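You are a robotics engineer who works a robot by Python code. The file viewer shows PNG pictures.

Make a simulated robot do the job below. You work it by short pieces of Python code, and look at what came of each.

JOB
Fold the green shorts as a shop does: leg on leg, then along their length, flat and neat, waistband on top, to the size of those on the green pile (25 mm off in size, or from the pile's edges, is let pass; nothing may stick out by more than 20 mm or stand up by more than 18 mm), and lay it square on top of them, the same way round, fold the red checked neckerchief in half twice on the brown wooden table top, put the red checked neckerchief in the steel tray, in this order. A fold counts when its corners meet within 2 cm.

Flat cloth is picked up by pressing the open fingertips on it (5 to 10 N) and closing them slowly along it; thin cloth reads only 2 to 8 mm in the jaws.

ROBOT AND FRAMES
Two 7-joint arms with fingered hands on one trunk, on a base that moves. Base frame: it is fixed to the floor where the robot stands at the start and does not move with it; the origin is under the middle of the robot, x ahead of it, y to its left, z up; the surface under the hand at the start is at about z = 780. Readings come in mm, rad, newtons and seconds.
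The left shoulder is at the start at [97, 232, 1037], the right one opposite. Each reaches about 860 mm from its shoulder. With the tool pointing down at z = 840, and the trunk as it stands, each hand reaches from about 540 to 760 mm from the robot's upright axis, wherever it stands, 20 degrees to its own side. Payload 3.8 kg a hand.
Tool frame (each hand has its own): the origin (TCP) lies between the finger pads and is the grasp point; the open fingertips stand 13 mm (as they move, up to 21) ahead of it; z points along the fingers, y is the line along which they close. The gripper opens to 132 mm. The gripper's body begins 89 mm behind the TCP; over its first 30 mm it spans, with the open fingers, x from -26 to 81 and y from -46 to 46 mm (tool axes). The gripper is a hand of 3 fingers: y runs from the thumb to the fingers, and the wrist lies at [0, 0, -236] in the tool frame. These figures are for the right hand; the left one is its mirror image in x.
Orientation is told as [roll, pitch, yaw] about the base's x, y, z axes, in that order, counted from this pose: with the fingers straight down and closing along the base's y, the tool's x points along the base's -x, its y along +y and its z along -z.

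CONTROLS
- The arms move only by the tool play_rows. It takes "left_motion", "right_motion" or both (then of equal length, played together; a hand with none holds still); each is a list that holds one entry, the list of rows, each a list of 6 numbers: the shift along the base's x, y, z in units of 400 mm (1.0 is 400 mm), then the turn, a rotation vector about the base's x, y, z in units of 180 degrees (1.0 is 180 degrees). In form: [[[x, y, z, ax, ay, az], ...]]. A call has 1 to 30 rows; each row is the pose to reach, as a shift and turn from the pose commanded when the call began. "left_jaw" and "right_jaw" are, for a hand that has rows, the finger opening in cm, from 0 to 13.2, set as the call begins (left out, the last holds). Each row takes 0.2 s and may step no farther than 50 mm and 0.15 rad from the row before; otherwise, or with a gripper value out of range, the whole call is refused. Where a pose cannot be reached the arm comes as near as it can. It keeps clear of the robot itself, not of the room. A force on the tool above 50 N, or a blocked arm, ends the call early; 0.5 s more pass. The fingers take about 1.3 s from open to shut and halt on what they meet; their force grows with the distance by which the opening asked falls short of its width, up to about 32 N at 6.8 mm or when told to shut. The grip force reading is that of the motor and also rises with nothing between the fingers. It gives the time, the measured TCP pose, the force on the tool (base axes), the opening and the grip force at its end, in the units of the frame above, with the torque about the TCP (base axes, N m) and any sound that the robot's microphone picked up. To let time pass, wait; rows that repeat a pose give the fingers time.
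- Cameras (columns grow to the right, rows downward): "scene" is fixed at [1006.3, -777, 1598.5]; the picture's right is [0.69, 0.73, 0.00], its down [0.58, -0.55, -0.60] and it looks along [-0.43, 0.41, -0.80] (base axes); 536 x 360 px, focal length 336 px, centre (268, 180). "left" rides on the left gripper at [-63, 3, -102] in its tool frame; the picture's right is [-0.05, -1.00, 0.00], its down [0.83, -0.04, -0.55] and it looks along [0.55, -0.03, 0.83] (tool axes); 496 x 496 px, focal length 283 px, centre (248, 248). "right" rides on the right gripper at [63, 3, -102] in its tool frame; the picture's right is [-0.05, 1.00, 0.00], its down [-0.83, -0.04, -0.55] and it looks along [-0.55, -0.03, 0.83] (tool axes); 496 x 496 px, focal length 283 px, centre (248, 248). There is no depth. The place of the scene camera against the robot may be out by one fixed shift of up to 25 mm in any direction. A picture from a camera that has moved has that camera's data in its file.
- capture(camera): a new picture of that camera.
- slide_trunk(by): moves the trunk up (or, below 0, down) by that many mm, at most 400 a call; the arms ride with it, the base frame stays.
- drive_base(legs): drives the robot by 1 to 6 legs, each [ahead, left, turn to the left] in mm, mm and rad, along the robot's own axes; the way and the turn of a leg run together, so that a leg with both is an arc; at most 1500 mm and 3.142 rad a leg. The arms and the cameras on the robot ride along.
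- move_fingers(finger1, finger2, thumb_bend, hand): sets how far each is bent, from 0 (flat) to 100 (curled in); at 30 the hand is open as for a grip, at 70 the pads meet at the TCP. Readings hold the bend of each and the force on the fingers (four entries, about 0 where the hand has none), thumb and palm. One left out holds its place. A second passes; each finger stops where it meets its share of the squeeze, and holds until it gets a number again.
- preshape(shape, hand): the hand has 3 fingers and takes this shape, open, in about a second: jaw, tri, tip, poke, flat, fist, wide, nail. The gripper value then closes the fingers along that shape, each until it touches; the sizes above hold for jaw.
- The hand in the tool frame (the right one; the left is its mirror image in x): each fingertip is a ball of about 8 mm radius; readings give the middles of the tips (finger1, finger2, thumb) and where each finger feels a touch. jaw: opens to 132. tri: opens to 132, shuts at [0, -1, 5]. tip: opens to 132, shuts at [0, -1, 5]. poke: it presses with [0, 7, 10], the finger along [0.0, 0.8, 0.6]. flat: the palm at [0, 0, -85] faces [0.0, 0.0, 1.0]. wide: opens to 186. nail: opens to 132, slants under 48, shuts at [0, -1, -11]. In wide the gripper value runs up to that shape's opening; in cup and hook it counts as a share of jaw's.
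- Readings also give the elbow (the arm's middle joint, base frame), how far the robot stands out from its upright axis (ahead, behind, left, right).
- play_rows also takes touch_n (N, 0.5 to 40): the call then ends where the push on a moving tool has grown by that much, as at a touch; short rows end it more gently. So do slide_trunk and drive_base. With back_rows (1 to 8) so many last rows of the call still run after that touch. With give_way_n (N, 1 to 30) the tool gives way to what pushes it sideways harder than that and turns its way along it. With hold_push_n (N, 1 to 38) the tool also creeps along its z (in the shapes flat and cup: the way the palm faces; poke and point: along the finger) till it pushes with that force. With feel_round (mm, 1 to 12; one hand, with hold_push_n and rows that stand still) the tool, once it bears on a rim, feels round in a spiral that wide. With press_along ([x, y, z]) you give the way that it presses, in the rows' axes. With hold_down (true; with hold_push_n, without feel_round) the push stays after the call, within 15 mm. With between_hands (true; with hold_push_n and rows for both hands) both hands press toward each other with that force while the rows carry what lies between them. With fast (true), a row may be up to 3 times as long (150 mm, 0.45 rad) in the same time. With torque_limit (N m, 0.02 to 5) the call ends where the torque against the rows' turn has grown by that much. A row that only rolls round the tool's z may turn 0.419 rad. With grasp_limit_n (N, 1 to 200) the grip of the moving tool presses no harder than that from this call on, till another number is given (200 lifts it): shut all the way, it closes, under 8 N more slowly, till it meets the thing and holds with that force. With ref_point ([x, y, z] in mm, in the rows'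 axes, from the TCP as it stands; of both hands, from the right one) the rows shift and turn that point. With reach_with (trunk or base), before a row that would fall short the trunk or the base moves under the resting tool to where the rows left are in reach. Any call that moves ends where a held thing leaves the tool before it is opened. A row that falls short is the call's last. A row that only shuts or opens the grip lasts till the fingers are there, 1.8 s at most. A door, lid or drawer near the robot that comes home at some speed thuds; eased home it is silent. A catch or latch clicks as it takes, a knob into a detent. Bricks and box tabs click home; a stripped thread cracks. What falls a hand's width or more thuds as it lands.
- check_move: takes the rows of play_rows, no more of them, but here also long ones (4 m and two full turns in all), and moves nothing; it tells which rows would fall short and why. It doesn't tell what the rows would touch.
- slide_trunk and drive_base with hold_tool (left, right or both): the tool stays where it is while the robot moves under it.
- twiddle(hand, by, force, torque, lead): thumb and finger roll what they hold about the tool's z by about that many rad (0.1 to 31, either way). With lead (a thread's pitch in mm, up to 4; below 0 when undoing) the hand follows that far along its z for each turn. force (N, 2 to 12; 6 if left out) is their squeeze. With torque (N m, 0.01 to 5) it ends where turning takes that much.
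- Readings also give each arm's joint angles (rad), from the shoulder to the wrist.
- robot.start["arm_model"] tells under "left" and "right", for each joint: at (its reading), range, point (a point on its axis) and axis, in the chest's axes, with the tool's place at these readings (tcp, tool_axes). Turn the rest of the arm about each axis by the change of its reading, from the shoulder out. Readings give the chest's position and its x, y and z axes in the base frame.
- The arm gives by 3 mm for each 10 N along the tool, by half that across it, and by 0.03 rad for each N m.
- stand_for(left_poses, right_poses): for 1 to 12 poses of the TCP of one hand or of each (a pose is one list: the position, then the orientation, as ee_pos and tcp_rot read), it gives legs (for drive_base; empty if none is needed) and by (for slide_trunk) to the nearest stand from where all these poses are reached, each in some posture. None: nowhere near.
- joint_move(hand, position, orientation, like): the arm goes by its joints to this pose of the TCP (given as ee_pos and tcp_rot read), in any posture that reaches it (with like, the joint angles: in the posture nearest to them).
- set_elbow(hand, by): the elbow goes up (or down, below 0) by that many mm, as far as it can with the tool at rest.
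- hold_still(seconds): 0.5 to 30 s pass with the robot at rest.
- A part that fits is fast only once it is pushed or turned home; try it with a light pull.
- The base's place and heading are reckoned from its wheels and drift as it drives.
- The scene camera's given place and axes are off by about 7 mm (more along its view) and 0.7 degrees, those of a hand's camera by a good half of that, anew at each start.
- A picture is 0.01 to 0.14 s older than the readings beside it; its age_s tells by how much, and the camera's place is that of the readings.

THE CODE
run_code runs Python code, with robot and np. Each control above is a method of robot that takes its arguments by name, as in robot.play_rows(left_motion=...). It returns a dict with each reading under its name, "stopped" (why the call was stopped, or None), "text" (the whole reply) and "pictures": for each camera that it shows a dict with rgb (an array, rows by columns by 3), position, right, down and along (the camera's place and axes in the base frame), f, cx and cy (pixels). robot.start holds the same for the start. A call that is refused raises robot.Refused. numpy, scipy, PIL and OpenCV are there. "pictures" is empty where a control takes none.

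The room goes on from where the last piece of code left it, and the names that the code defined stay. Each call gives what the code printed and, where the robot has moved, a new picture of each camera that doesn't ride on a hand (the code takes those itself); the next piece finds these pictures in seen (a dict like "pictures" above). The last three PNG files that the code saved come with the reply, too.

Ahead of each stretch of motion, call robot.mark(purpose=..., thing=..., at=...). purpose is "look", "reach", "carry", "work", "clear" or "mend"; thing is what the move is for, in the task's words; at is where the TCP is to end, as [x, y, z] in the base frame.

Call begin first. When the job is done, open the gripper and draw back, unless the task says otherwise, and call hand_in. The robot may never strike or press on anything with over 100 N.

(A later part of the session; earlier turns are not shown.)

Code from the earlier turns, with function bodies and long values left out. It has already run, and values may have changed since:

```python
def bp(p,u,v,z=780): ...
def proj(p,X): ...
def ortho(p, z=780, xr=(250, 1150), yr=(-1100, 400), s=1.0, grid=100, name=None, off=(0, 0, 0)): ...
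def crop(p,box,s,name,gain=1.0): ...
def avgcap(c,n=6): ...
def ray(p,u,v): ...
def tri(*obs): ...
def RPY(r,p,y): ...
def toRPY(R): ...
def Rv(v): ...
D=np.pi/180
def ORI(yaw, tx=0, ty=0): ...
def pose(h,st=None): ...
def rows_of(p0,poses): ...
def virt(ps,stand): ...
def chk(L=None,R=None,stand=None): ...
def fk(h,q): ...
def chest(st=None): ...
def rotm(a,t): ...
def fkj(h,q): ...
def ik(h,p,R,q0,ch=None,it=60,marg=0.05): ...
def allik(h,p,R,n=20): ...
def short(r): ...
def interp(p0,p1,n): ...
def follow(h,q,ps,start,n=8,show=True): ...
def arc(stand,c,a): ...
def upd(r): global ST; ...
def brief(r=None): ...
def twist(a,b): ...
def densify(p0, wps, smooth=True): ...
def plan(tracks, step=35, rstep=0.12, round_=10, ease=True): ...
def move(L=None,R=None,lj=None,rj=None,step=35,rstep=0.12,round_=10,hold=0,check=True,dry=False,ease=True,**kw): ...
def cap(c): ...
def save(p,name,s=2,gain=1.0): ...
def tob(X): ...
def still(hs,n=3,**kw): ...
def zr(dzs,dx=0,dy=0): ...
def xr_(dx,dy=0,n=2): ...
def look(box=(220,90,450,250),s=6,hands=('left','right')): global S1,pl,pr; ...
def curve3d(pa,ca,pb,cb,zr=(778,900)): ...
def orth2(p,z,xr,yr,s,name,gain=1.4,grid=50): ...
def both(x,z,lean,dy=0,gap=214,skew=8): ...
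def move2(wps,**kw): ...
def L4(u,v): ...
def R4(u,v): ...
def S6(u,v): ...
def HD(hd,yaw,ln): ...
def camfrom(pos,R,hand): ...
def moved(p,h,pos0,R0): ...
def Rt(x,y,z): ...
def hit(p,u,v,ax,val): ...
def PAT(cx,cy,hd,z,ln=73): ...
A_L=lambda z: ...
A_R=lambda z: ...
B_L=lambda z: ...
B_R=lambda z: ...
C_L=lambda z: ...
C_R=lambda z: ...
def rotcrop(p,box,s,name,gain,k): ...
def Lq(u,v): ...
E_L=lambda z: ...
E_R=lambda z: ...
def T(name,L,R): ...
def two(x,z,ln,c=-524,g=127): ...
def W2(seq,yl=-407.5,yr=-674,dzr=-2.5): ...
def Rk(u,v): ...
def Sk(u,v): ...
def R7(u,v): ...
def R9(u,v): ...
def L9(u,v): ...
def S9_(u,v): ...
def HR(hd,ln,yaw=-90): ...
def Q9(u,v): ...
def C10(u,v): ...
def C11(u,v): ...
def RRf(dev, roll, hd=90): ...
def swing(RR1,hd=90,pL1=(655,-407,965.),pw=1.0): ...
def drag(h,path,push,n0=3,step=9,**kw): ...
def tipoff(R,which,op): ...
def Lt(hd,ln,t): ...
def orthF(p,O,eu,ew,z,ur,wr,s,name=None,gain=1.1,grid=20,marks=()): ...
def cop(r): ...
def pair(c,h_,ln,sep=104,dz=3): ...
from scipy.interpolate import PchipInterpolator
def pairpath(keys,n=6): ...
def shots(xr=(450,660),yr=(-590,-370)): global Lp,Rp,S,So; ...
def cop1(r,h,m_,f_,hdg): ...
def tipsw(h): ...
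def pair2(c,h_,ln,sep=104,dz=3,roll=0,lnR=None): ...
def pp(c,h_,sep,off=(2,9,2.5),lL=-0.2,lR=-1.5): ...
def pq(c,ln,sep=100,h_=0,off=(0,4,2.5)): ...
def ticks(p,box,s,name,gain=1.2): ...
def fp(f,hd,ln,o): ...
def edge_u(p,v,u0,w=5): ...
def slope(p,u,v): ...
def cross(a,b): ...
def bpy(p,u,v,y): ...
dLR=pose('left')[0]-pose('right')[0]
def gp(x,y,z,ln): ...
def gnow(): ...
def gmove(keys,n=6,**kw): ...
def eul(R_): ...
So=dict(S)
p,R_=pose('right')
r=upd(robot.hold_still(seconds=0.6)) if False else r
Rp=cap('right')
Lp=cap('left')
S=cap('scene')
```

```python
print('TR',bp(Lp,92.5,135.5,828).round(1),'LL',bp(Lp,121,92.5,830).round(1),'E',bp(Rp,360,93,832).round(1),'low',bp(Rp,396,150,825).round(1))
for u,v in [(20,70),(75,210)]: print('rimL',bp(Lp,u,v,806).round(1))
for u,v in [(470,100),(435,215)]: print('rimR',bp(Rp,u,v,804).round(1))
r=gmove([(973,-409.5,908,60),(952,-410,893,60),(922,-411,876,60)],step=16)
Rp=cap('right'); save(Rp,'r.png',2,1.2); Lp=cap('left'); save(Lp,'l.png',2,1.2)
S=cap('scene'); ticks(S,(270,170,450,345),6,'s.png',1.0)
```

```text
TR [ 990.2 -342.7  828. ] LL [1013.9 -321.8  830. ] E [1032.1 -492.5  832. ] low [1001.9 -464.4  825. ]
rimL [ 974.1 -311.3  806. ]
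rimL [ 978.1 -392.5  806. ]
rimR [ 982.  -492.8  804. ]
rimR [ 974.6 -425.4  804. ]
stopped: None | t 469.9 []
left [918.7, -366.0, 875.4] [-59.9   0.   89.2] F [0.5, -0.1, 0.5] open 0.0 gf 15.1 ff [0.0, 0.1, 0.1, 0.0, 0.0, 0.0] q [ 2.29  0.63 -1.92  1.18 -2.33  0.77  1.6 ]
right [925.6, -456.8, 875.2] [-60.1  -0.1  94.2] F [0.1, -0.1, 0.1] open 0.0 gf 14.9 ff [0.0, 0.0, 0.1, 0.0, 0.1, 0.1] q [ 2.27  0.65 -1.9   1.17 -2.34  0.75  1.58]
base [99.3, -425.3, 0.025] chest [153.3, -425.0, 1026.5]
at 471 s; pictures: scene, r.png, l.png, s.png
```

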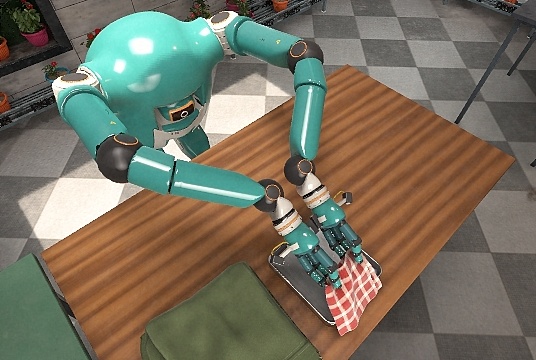

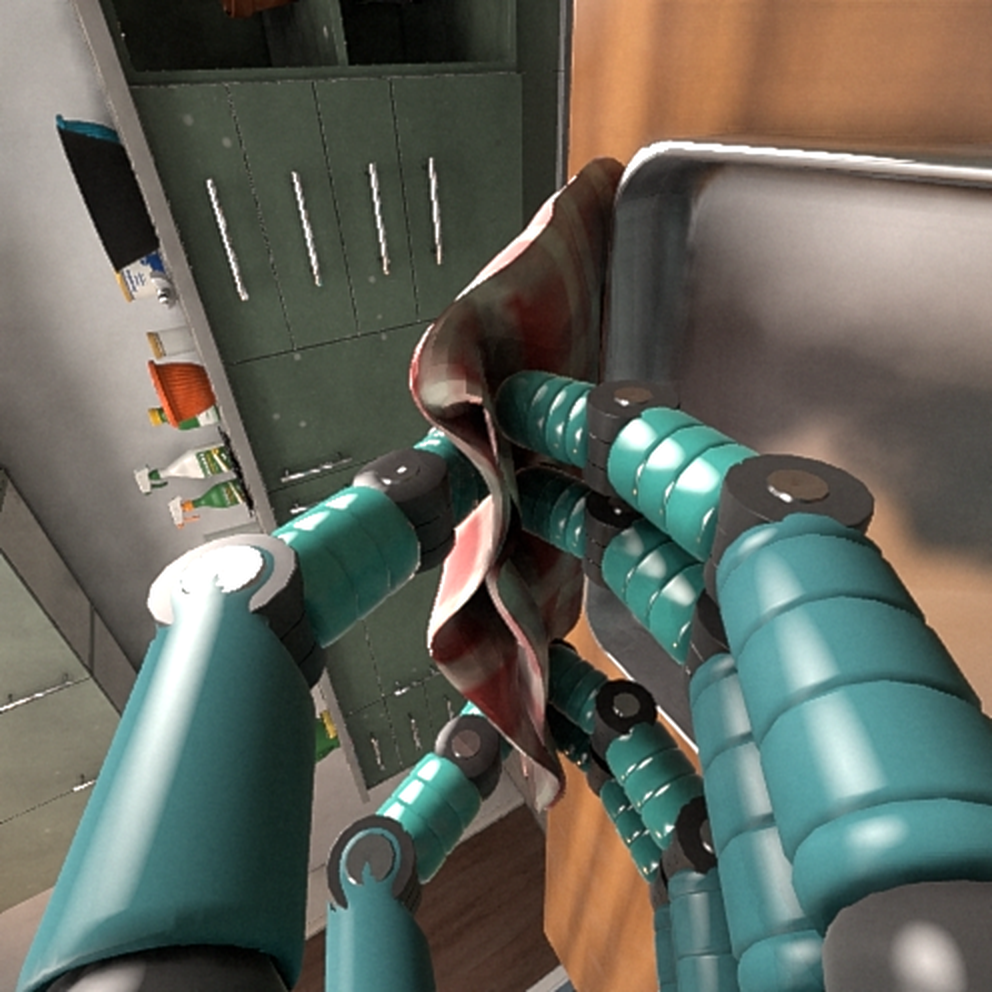

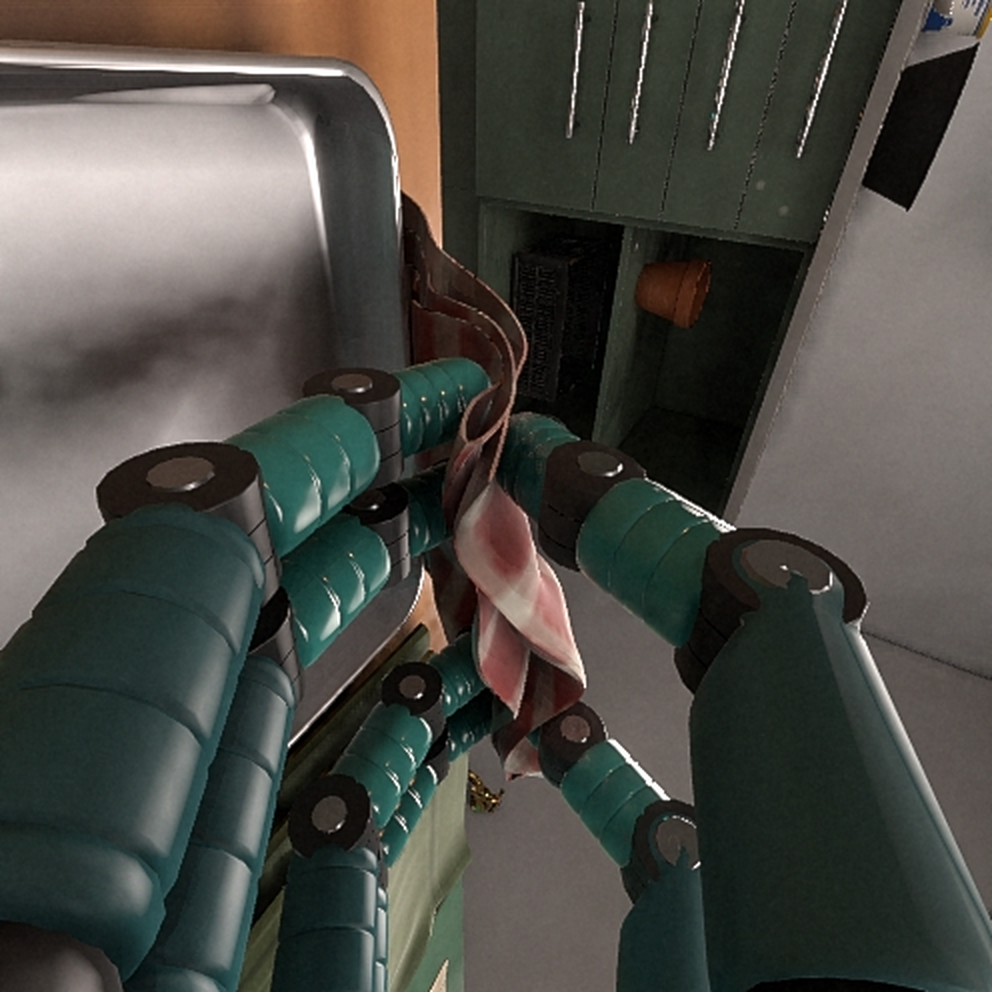

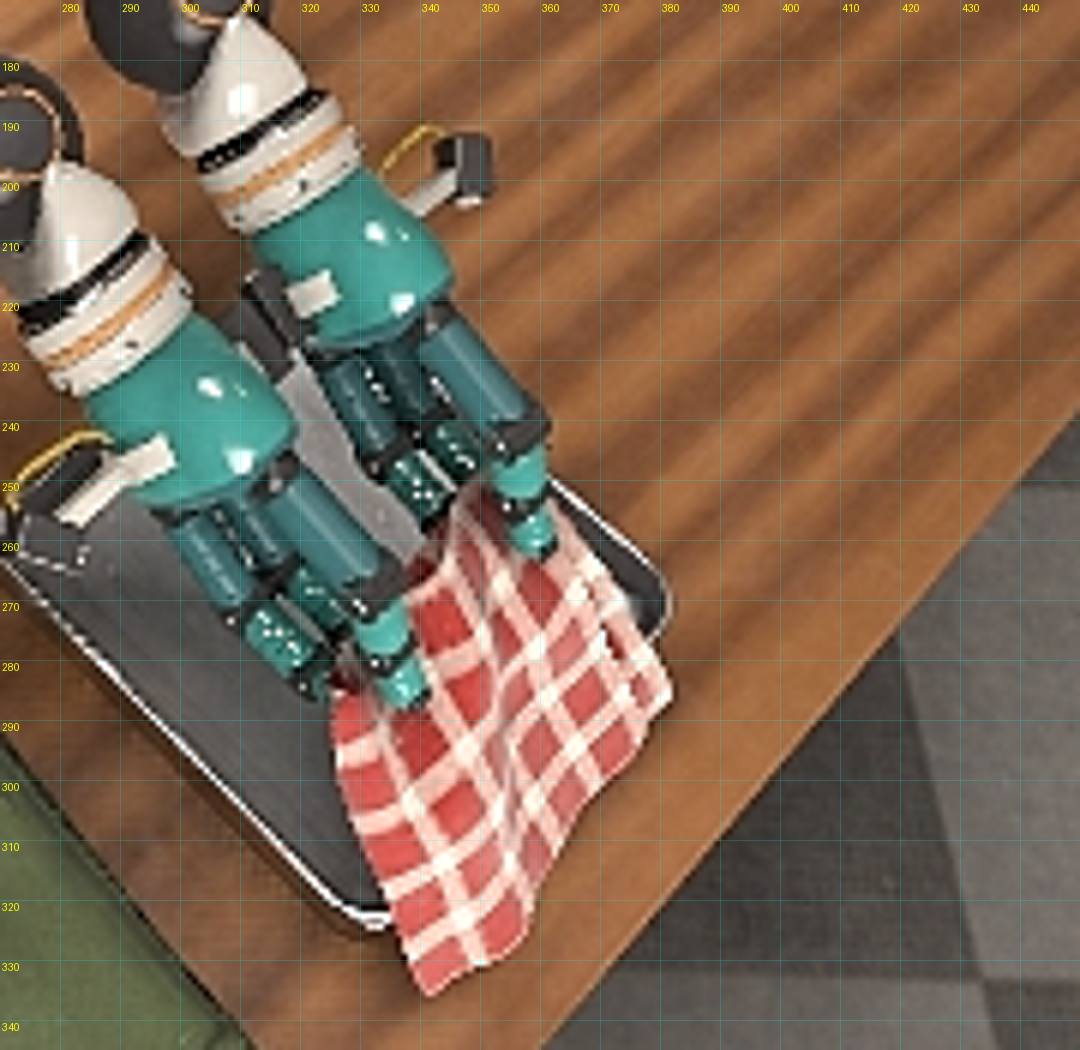

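```python
r=gmove([(897,-409,853,57),(870,-407.5,829,49),(846,-407,809,40)],step=13)
Rp=cap('right'); save(Rp,'r.png',2,1.1); Lp=cap('left'); save(Lp,'l.png',2,1.1)
S=avgcap('scene',4); ticks(S,(240,170,420,345),6,'s.png',1.0)
```

```text
stopped: None | t 476.9 []
left [843.2, -361.1, 808.9] [-40.2   0.   89.1] F [0.7, -0.8, 0.1] open 0.0 gf 14.6 ff [0.1, 0.0, 0.1, 0.1, 0.1, 0.0] q [ 2.29  0.69 -1.9   1.32 -1.94  0.86  1.37]
right [848.8, -452.5, 809.0] [-39.5   0.1  94.2] F [-0.2, -0.4, 0.5] open 0.0 gf 14.9 ff [0.1, 0.1, 0.0, 0.0, 0.0, 0.1] q [ 2.27  0.68 -1.88  1.28 -1.92  0.86  1.32]
base [99.3, -425.3, 0.025] chest [152.9, -425.1, 1027.4]
at 478 s; pictures: scene, r.png, l.png, s.png
```

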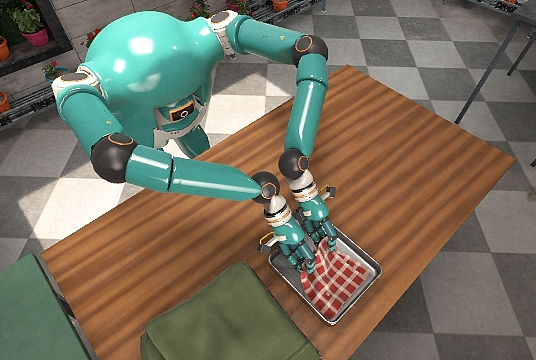

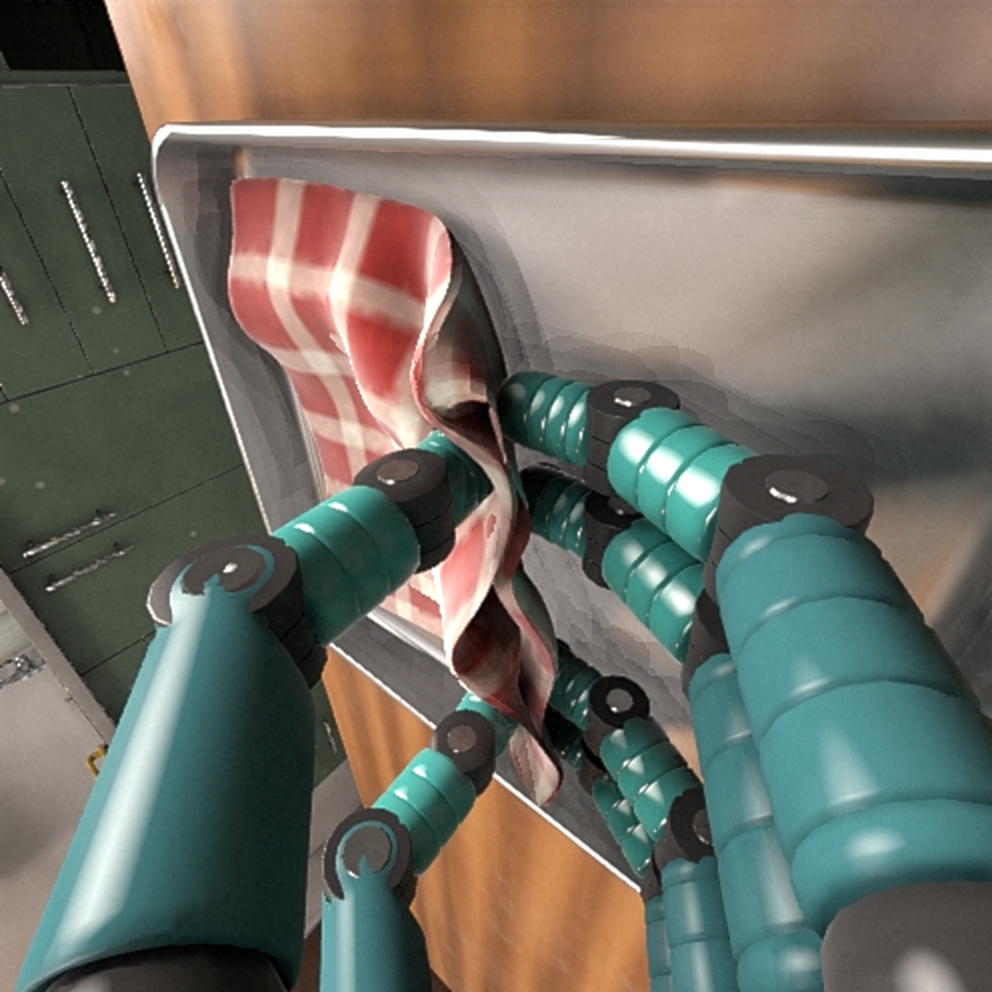

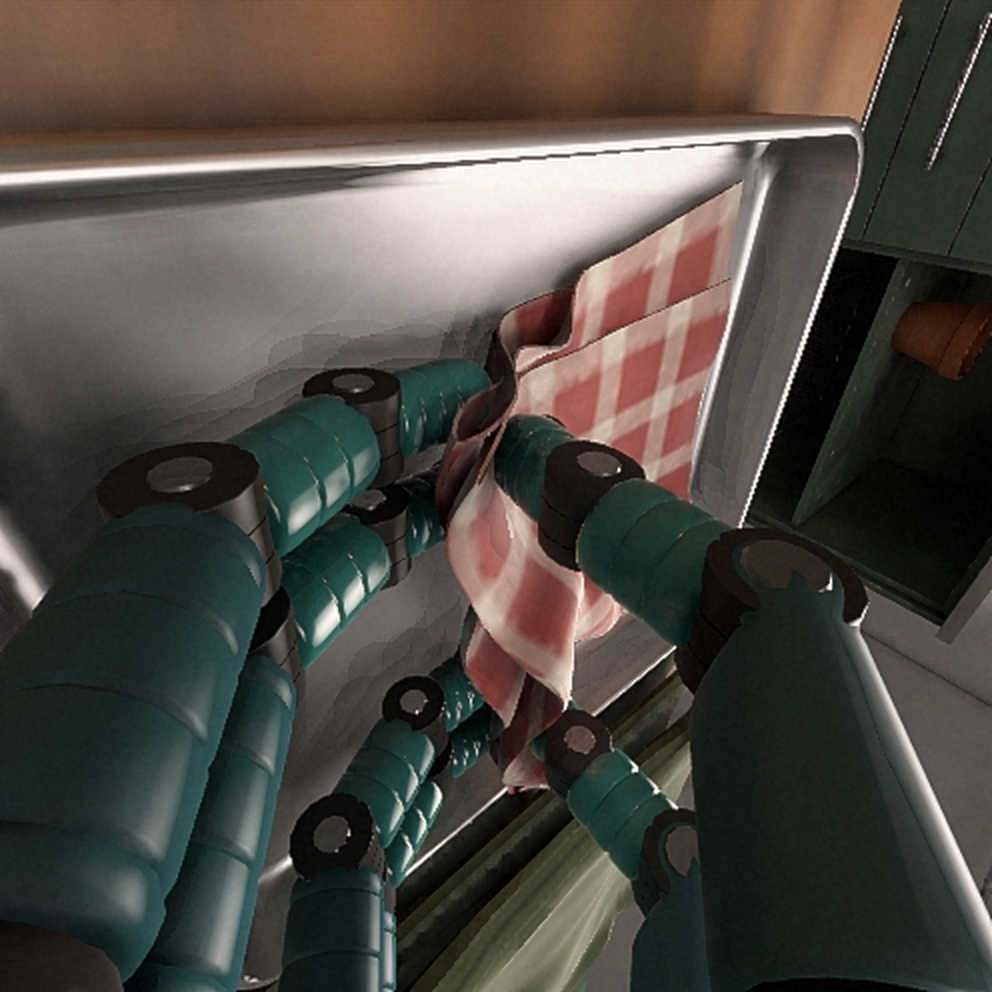

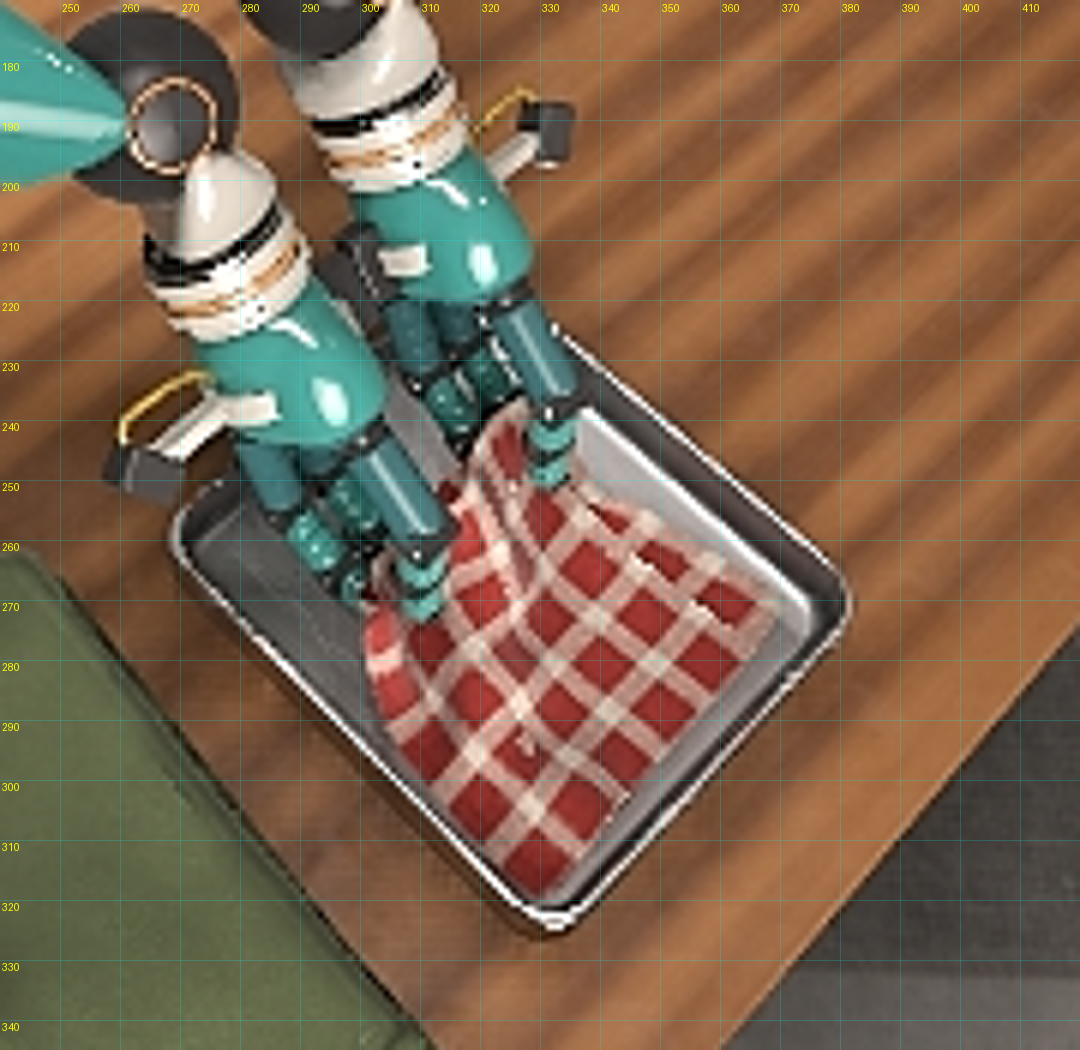

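```python
Rp=avgcap('right',3);Lp=avgcap('left',3);S=avgcap('scene',8);So=dict(S); So['position']=np.array(S['position'])+[18,14,0]
print('LL',bp(Lp,371,90.5,783).round(1),'TL',bp(Lp,365.5,140,786).round(1),'E',bp(Rp,116,91,783).round(1))
orth2(Lp,784,(790,1000),(-510,-290),4.5,'l.png',1.3,10); orth2(So,786,(790,1000),(-540,-320),4.5,'s.png',1.1,20)
ticks(Lp,(215,80,385,260),6,'a.png',1.9)
```

```text
LL [ 960.8 -313.   783. ] TL [ 964.3 -341.9  786. ] E [ 978.3 -493.7  783. ]
at 482 s; pictures: l.png, s.png, a.png
```

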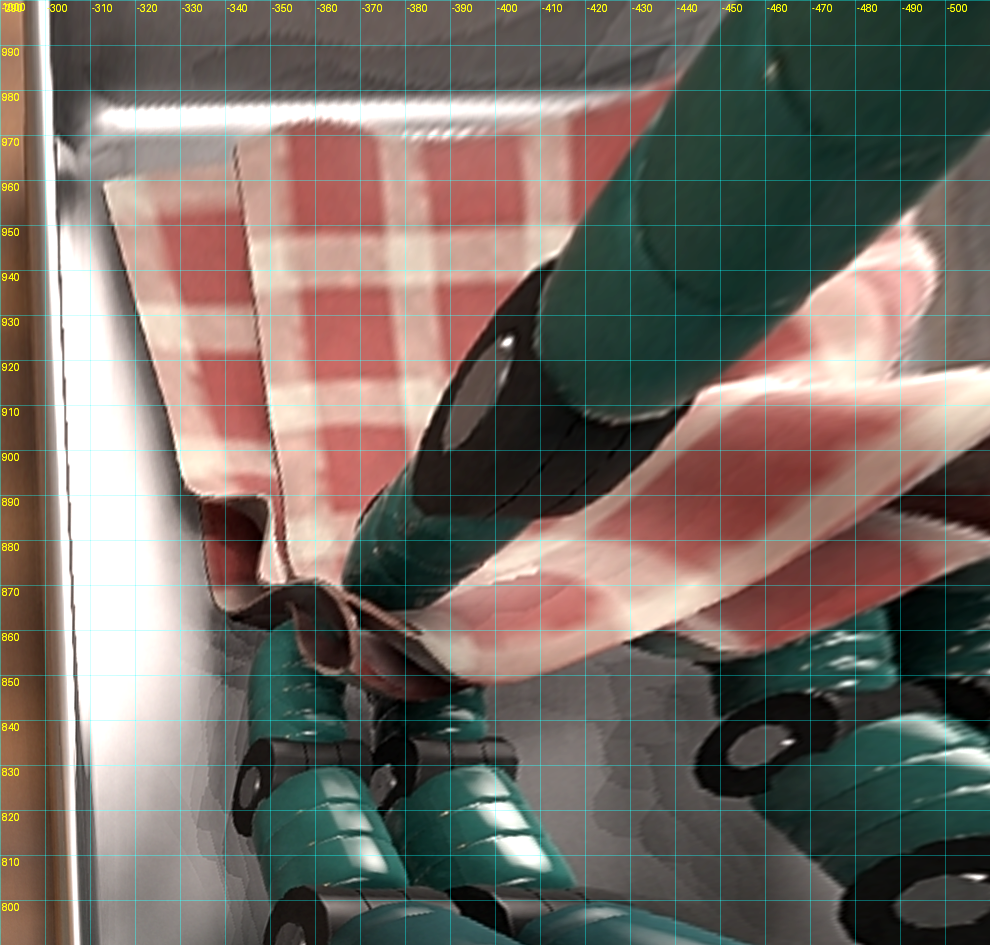

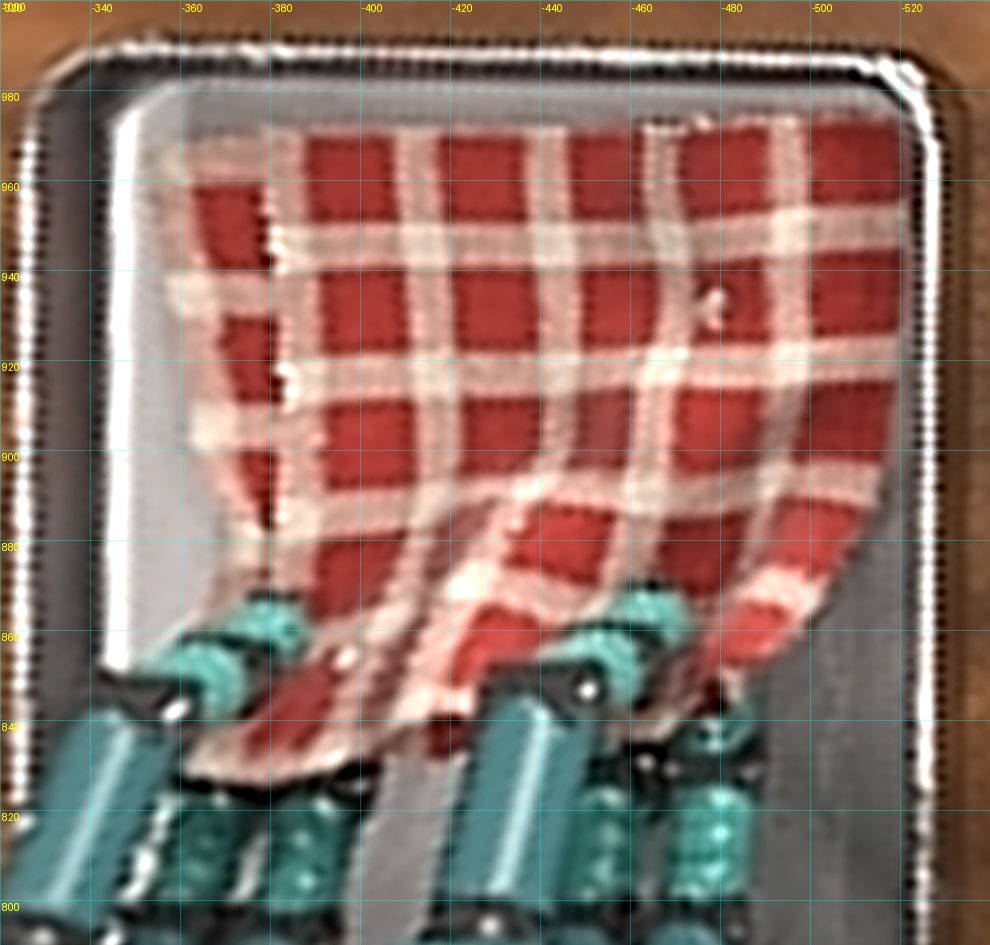

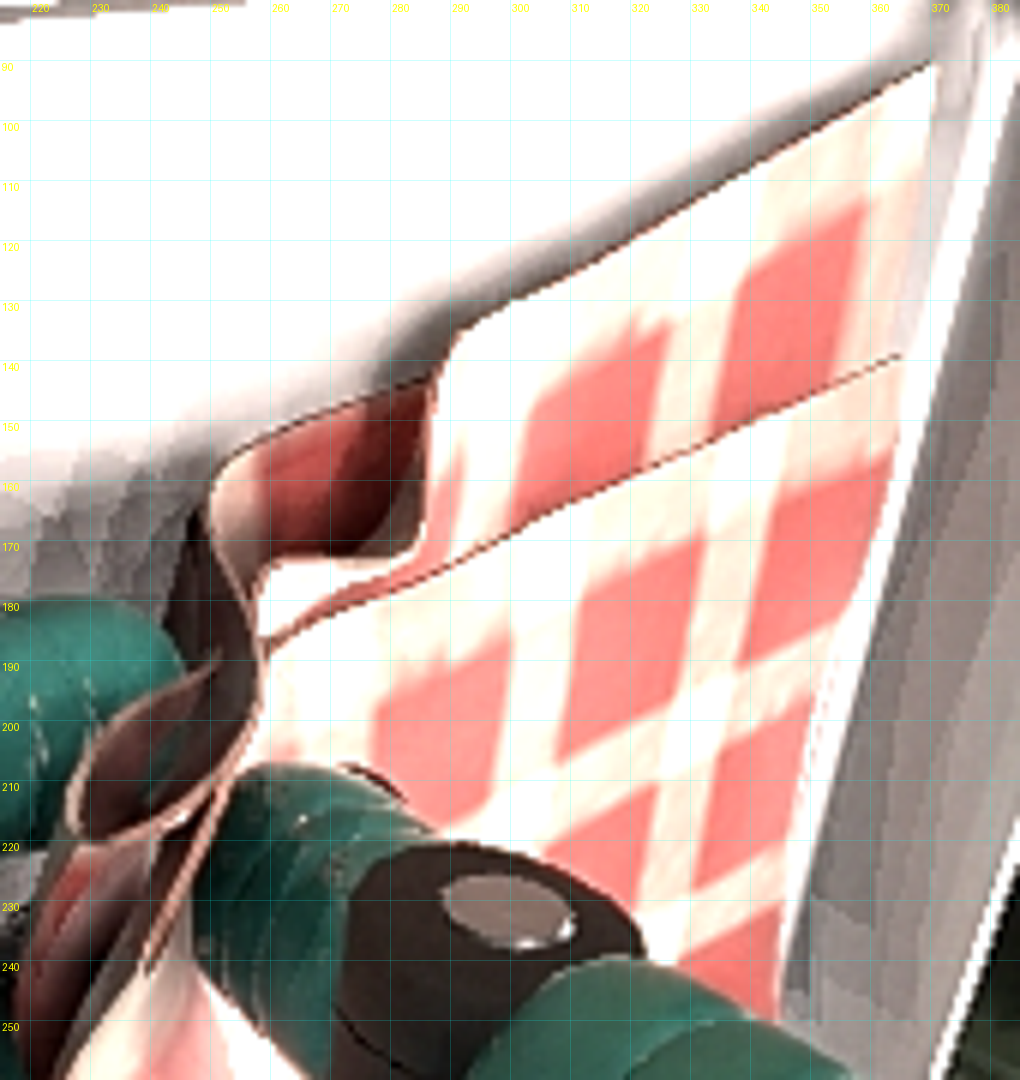

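```python
robot.mark(purpose='mend',thing='red checked neckerchief',at=[700,-375,975])
r=gmove([(856,-407,850,42),(868,-408,910,42),(840,-412,960,40),(700,-420,975,35)],step=26)
r=upd(robot.hold_still(seconds=1.5))
Rp=cap('right'); save(Rp,'r.png',2,1.4); Lp=cap('left'); save(Lp,'l.png',2,1.5)
S=avgcap('scene',4); ticks(S,(235,140,325,255),9,'s.png',1.0)
```

```text
stopped: None | t 485.0 []
left [696.2, -375.1, 975.9] [-35.4  -0.2  89.3] F [0.8, -1.0, 0.1] open 0.0 gf 15.2 ff [0.0, 0.1, 0.0, 0.1, 0.0, 0.0] q [ 2.67  0.93 -1.78  1.82 -1.64  1.21  1.44]
right [703.2, -465.6, 974.4] [-35.4  -0.1  94.3] F [-0.1, -0.3, 0.4] open 0.0 gf 14.5 ff [0.0, 0.1, 0.0, 0.0, 0.1, 0.0] q [ 2.66  0.98 -1.79  1.83 -1.65  1.19  1.4 ]
base [99.3, -425.3, 0.025] chest [153.0, -425.0, 1026.1]
at 488 s; pictures: scene, r.png, l.png, s.png
```

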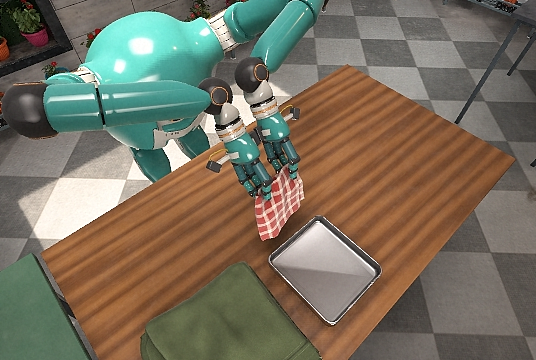

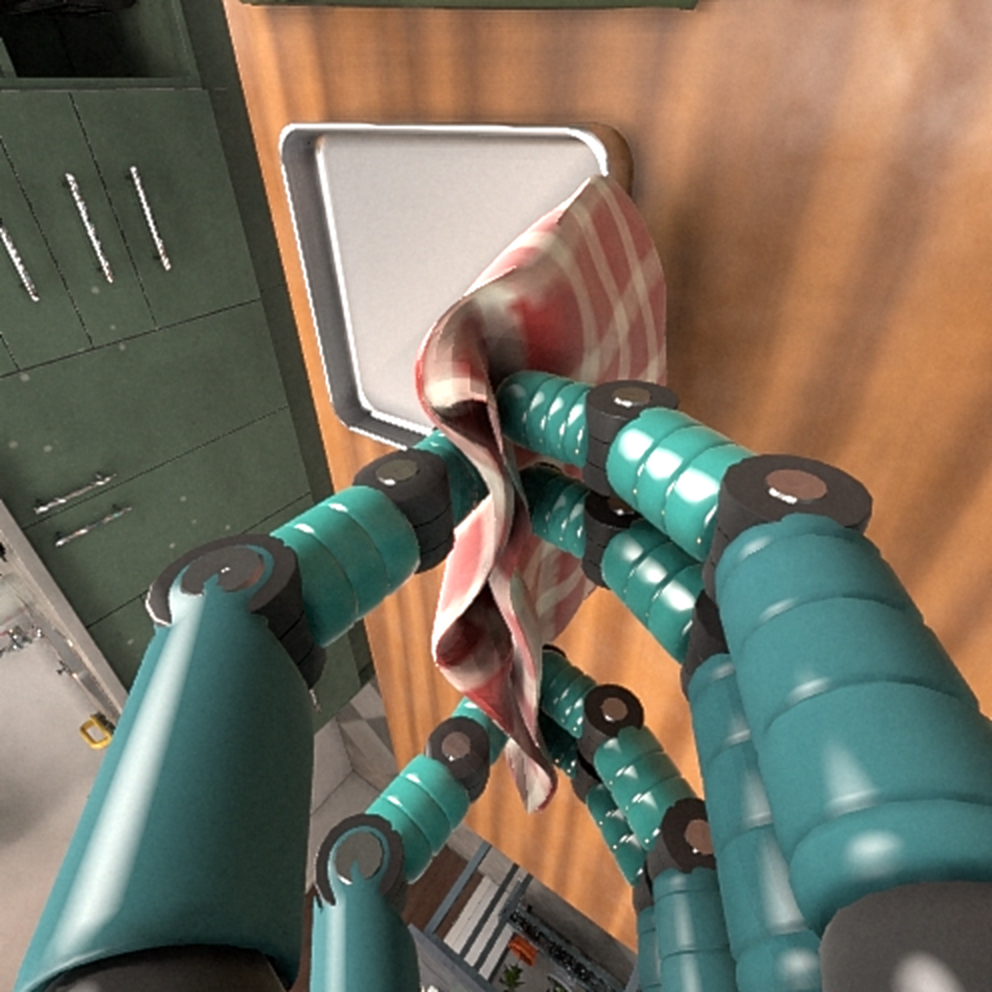

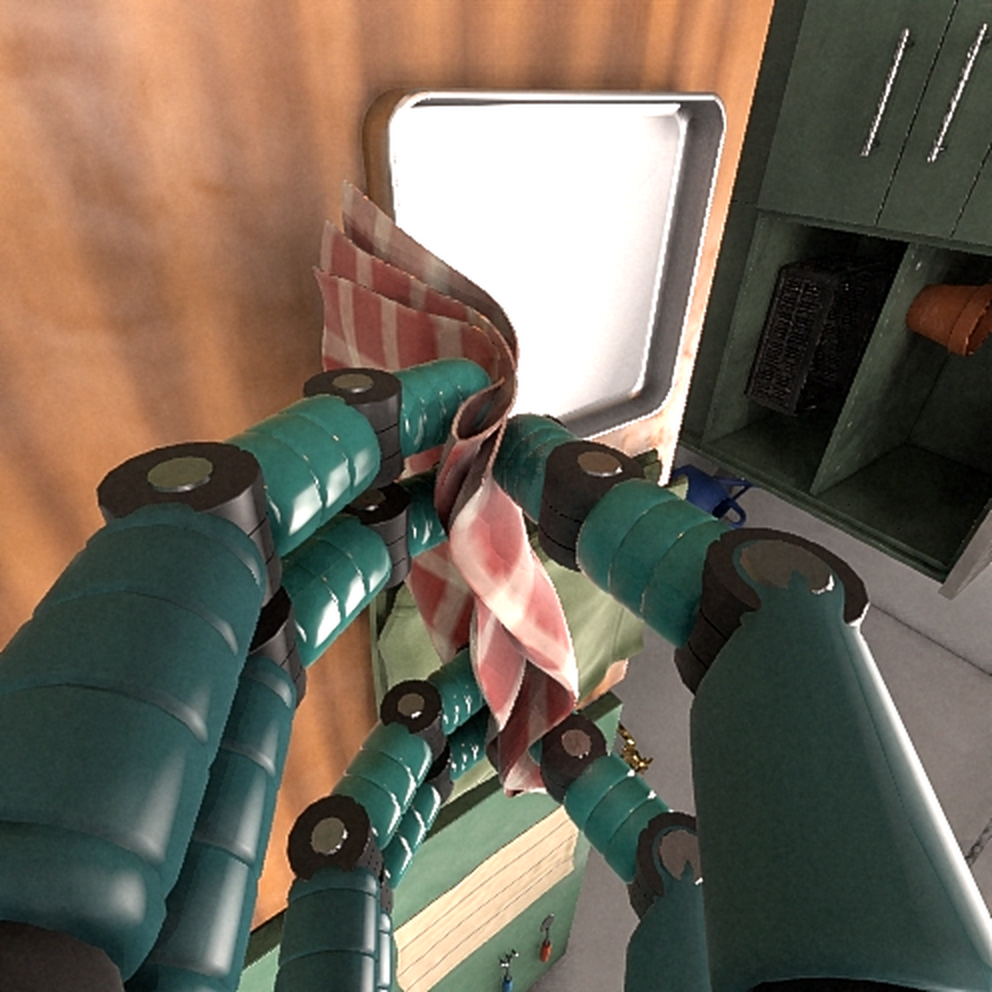

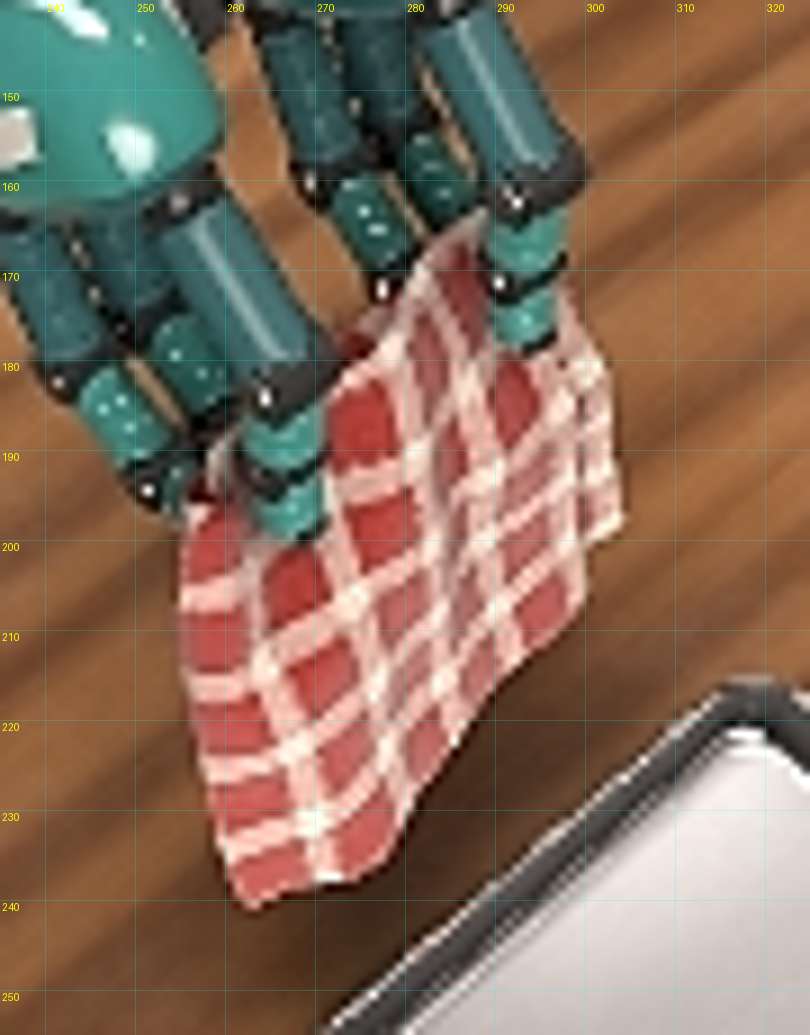

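```python
def rp(pr,ln,roll,sep=None,yaw=0):
    Q=Rv([0,0,yaw*D])@Rv([roll*D,0,0]); d=dLR.copy()
    if sep is not None: d[1]=sep
    pr=np.array(pr,float); return (pr+Q@d,Q@HD(-0.8,90,ln)),(pr,Q@HD(4.2,90,ln))
def rmove(k0,keys,n=6,**kw):
    K=np.array([k0]+list(keys),float); f=PchipInterpolator(np.arange(len(K)),K); ks=f(np.linspace(0,len(K)-1,(len(K)-1)*n+1)[1:])
    P=[rp(k[:3],*k[3:]) for k in ks]; return move(L=[p[0] for p in P],R=[p[1] for p in P],round_=0,**kw)
k0=[*pose('right')[0],35.2,0]; k1=[690,-470,1015,30,-45]
r=rmove(k0,[k1],n=10,step=20,rstep=0.1)
r=upd(robot.hold_still(seconds=1.0))
Rp=cap('right'); save(Rp,'r.png',2,1.4); Lp=cap('left'); save(Lp,'l.png',2,1.5)
S=avgcap('scene',4); ticks(S,(220,130,320,255),9,'s.png',1.0)
```

```text
stopped: None | t 491.2 []
left [683.8, -404.8, 951.6] [-30.6  45.1  89. ] F [1.4, -0.4, 0.8] open 0.0 gf 15.0 ff [0.0, 0.0, 0.0, 0.0, 0.1, 0.0] q [ 2.33  1.25 -1.62  2.01 -1.76  0.55  1.7 ]
right [690.0, -469.5, 1015.1] [-25.8  44.8  96.2] F [0.9, -1.7, -0.7] open 0.0 gf 15.3 ff [0.0, 0.0, 0.0, 0.0, 0.1, 0.0] q [ 2.74  0.52 -1.87  1.43 -1.58  1.8   0.99]
base [99.3, -425.3, 0.025] chest [153.3, -425.2, 1027.2]
at 494 s; pictures: scene, r.png, l.png, s.png
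```

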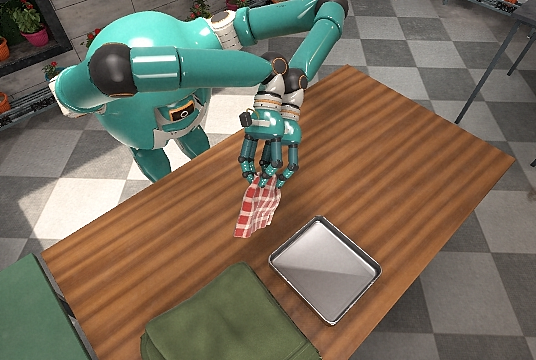

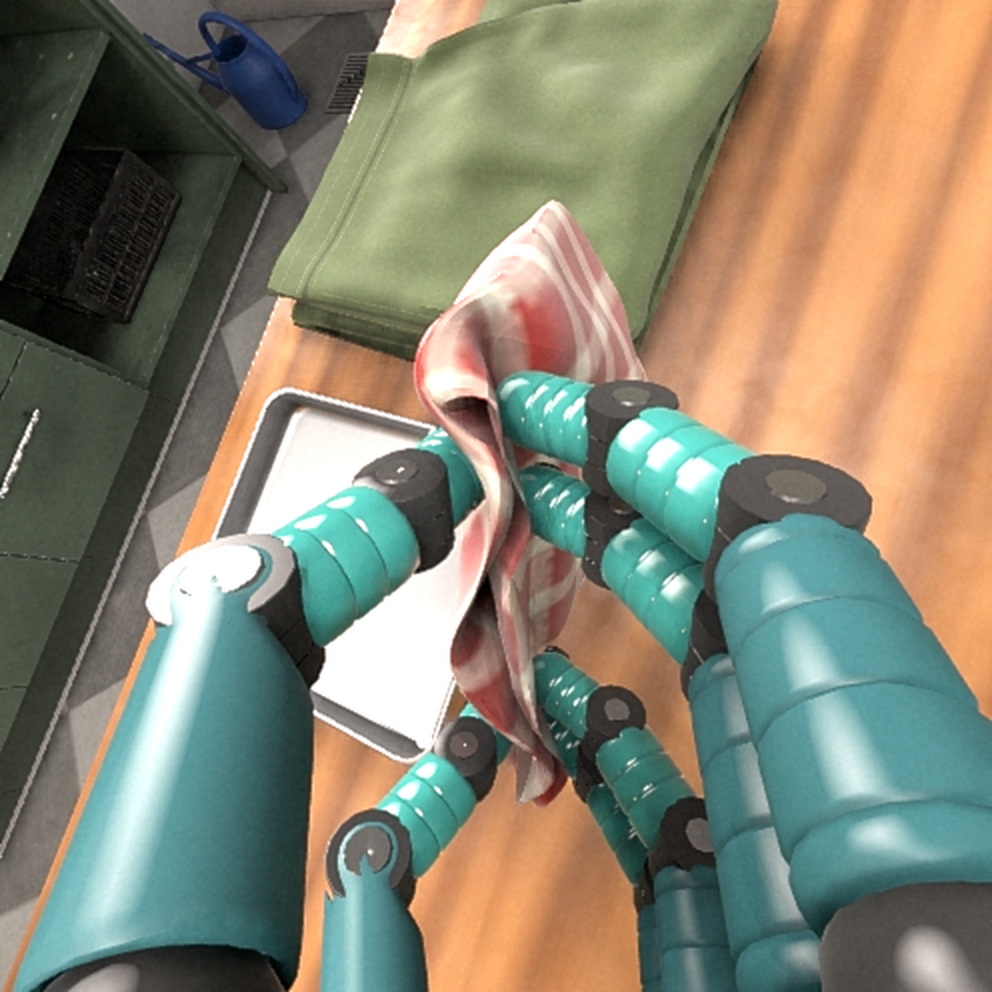

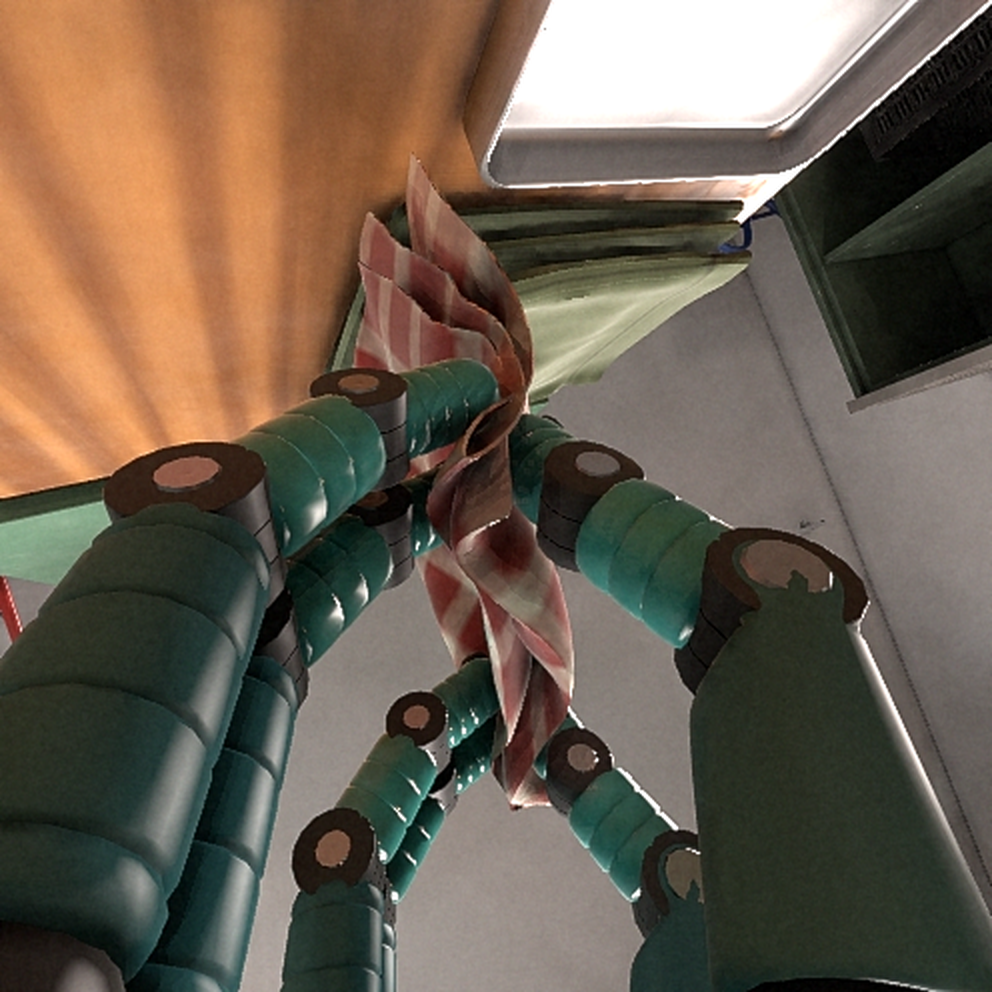

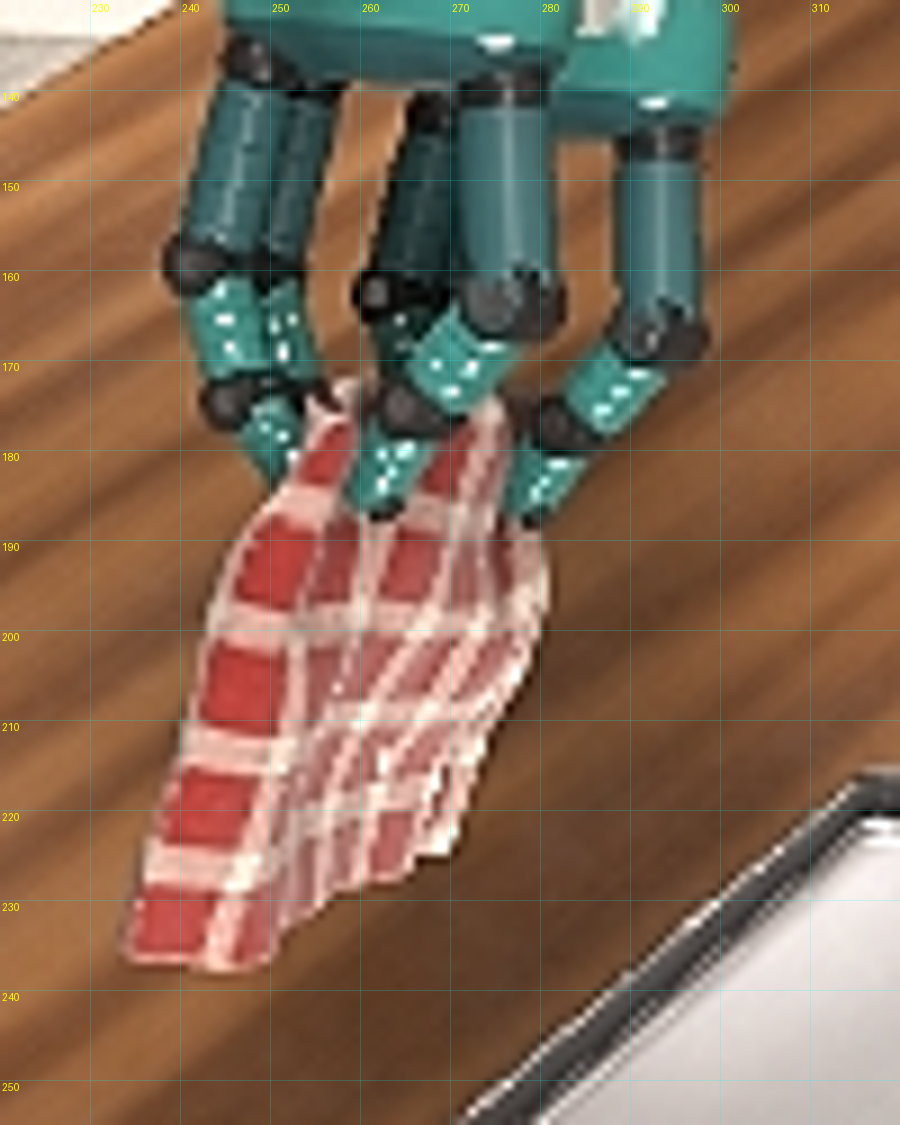

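```python
k2=[690,-460,975,30,0]; k3=[690,-440,950,25,55]
r=rmove(k1,[k2,k3],n=8,step=22,rstep=0.11)
if r:
    r=upd(robot.hold_still(seconds=1.0))
    Rp=cap('right'); save(Rp,'r.png',2,1.4); Lp=cap('left'); save(Lp,'l.png',2,1.5)
    S=avgcap('scene',4); ticks(S,(240,120,345,245),9,'s.png',1.0)
```

```text
stopped: None | t 502.0 []
left [683.0, -389.3, 1024.8] [-23.9 -54.7  88.6] F [0.6, -2.4, -1.0] open 0.0 gf 15.0 ff [0.0, 0.1, 0.0, 0.0, 0.0, 0.0] q [ 2.76  0.28 -1.96  1.17 -1.53  1.91  0.88]
right [690.0, -439.5, 949.4] [-30.6 -54.4  97.3] F [-1.8, 1.5, 0.9] open 0.0 gf 15.5 ff [0.1, 0.1, 0.0, 0.0, 0.0, 0.0] q [ 2.13  1.34 -1.49  1.98 -1.51  0.39  1.36]
base [99.3, -425.3, 0.025] chest [153.2, -425.2, 1026.2]
at 505 s; pictures: scene, r.png, l.png, s.png
```

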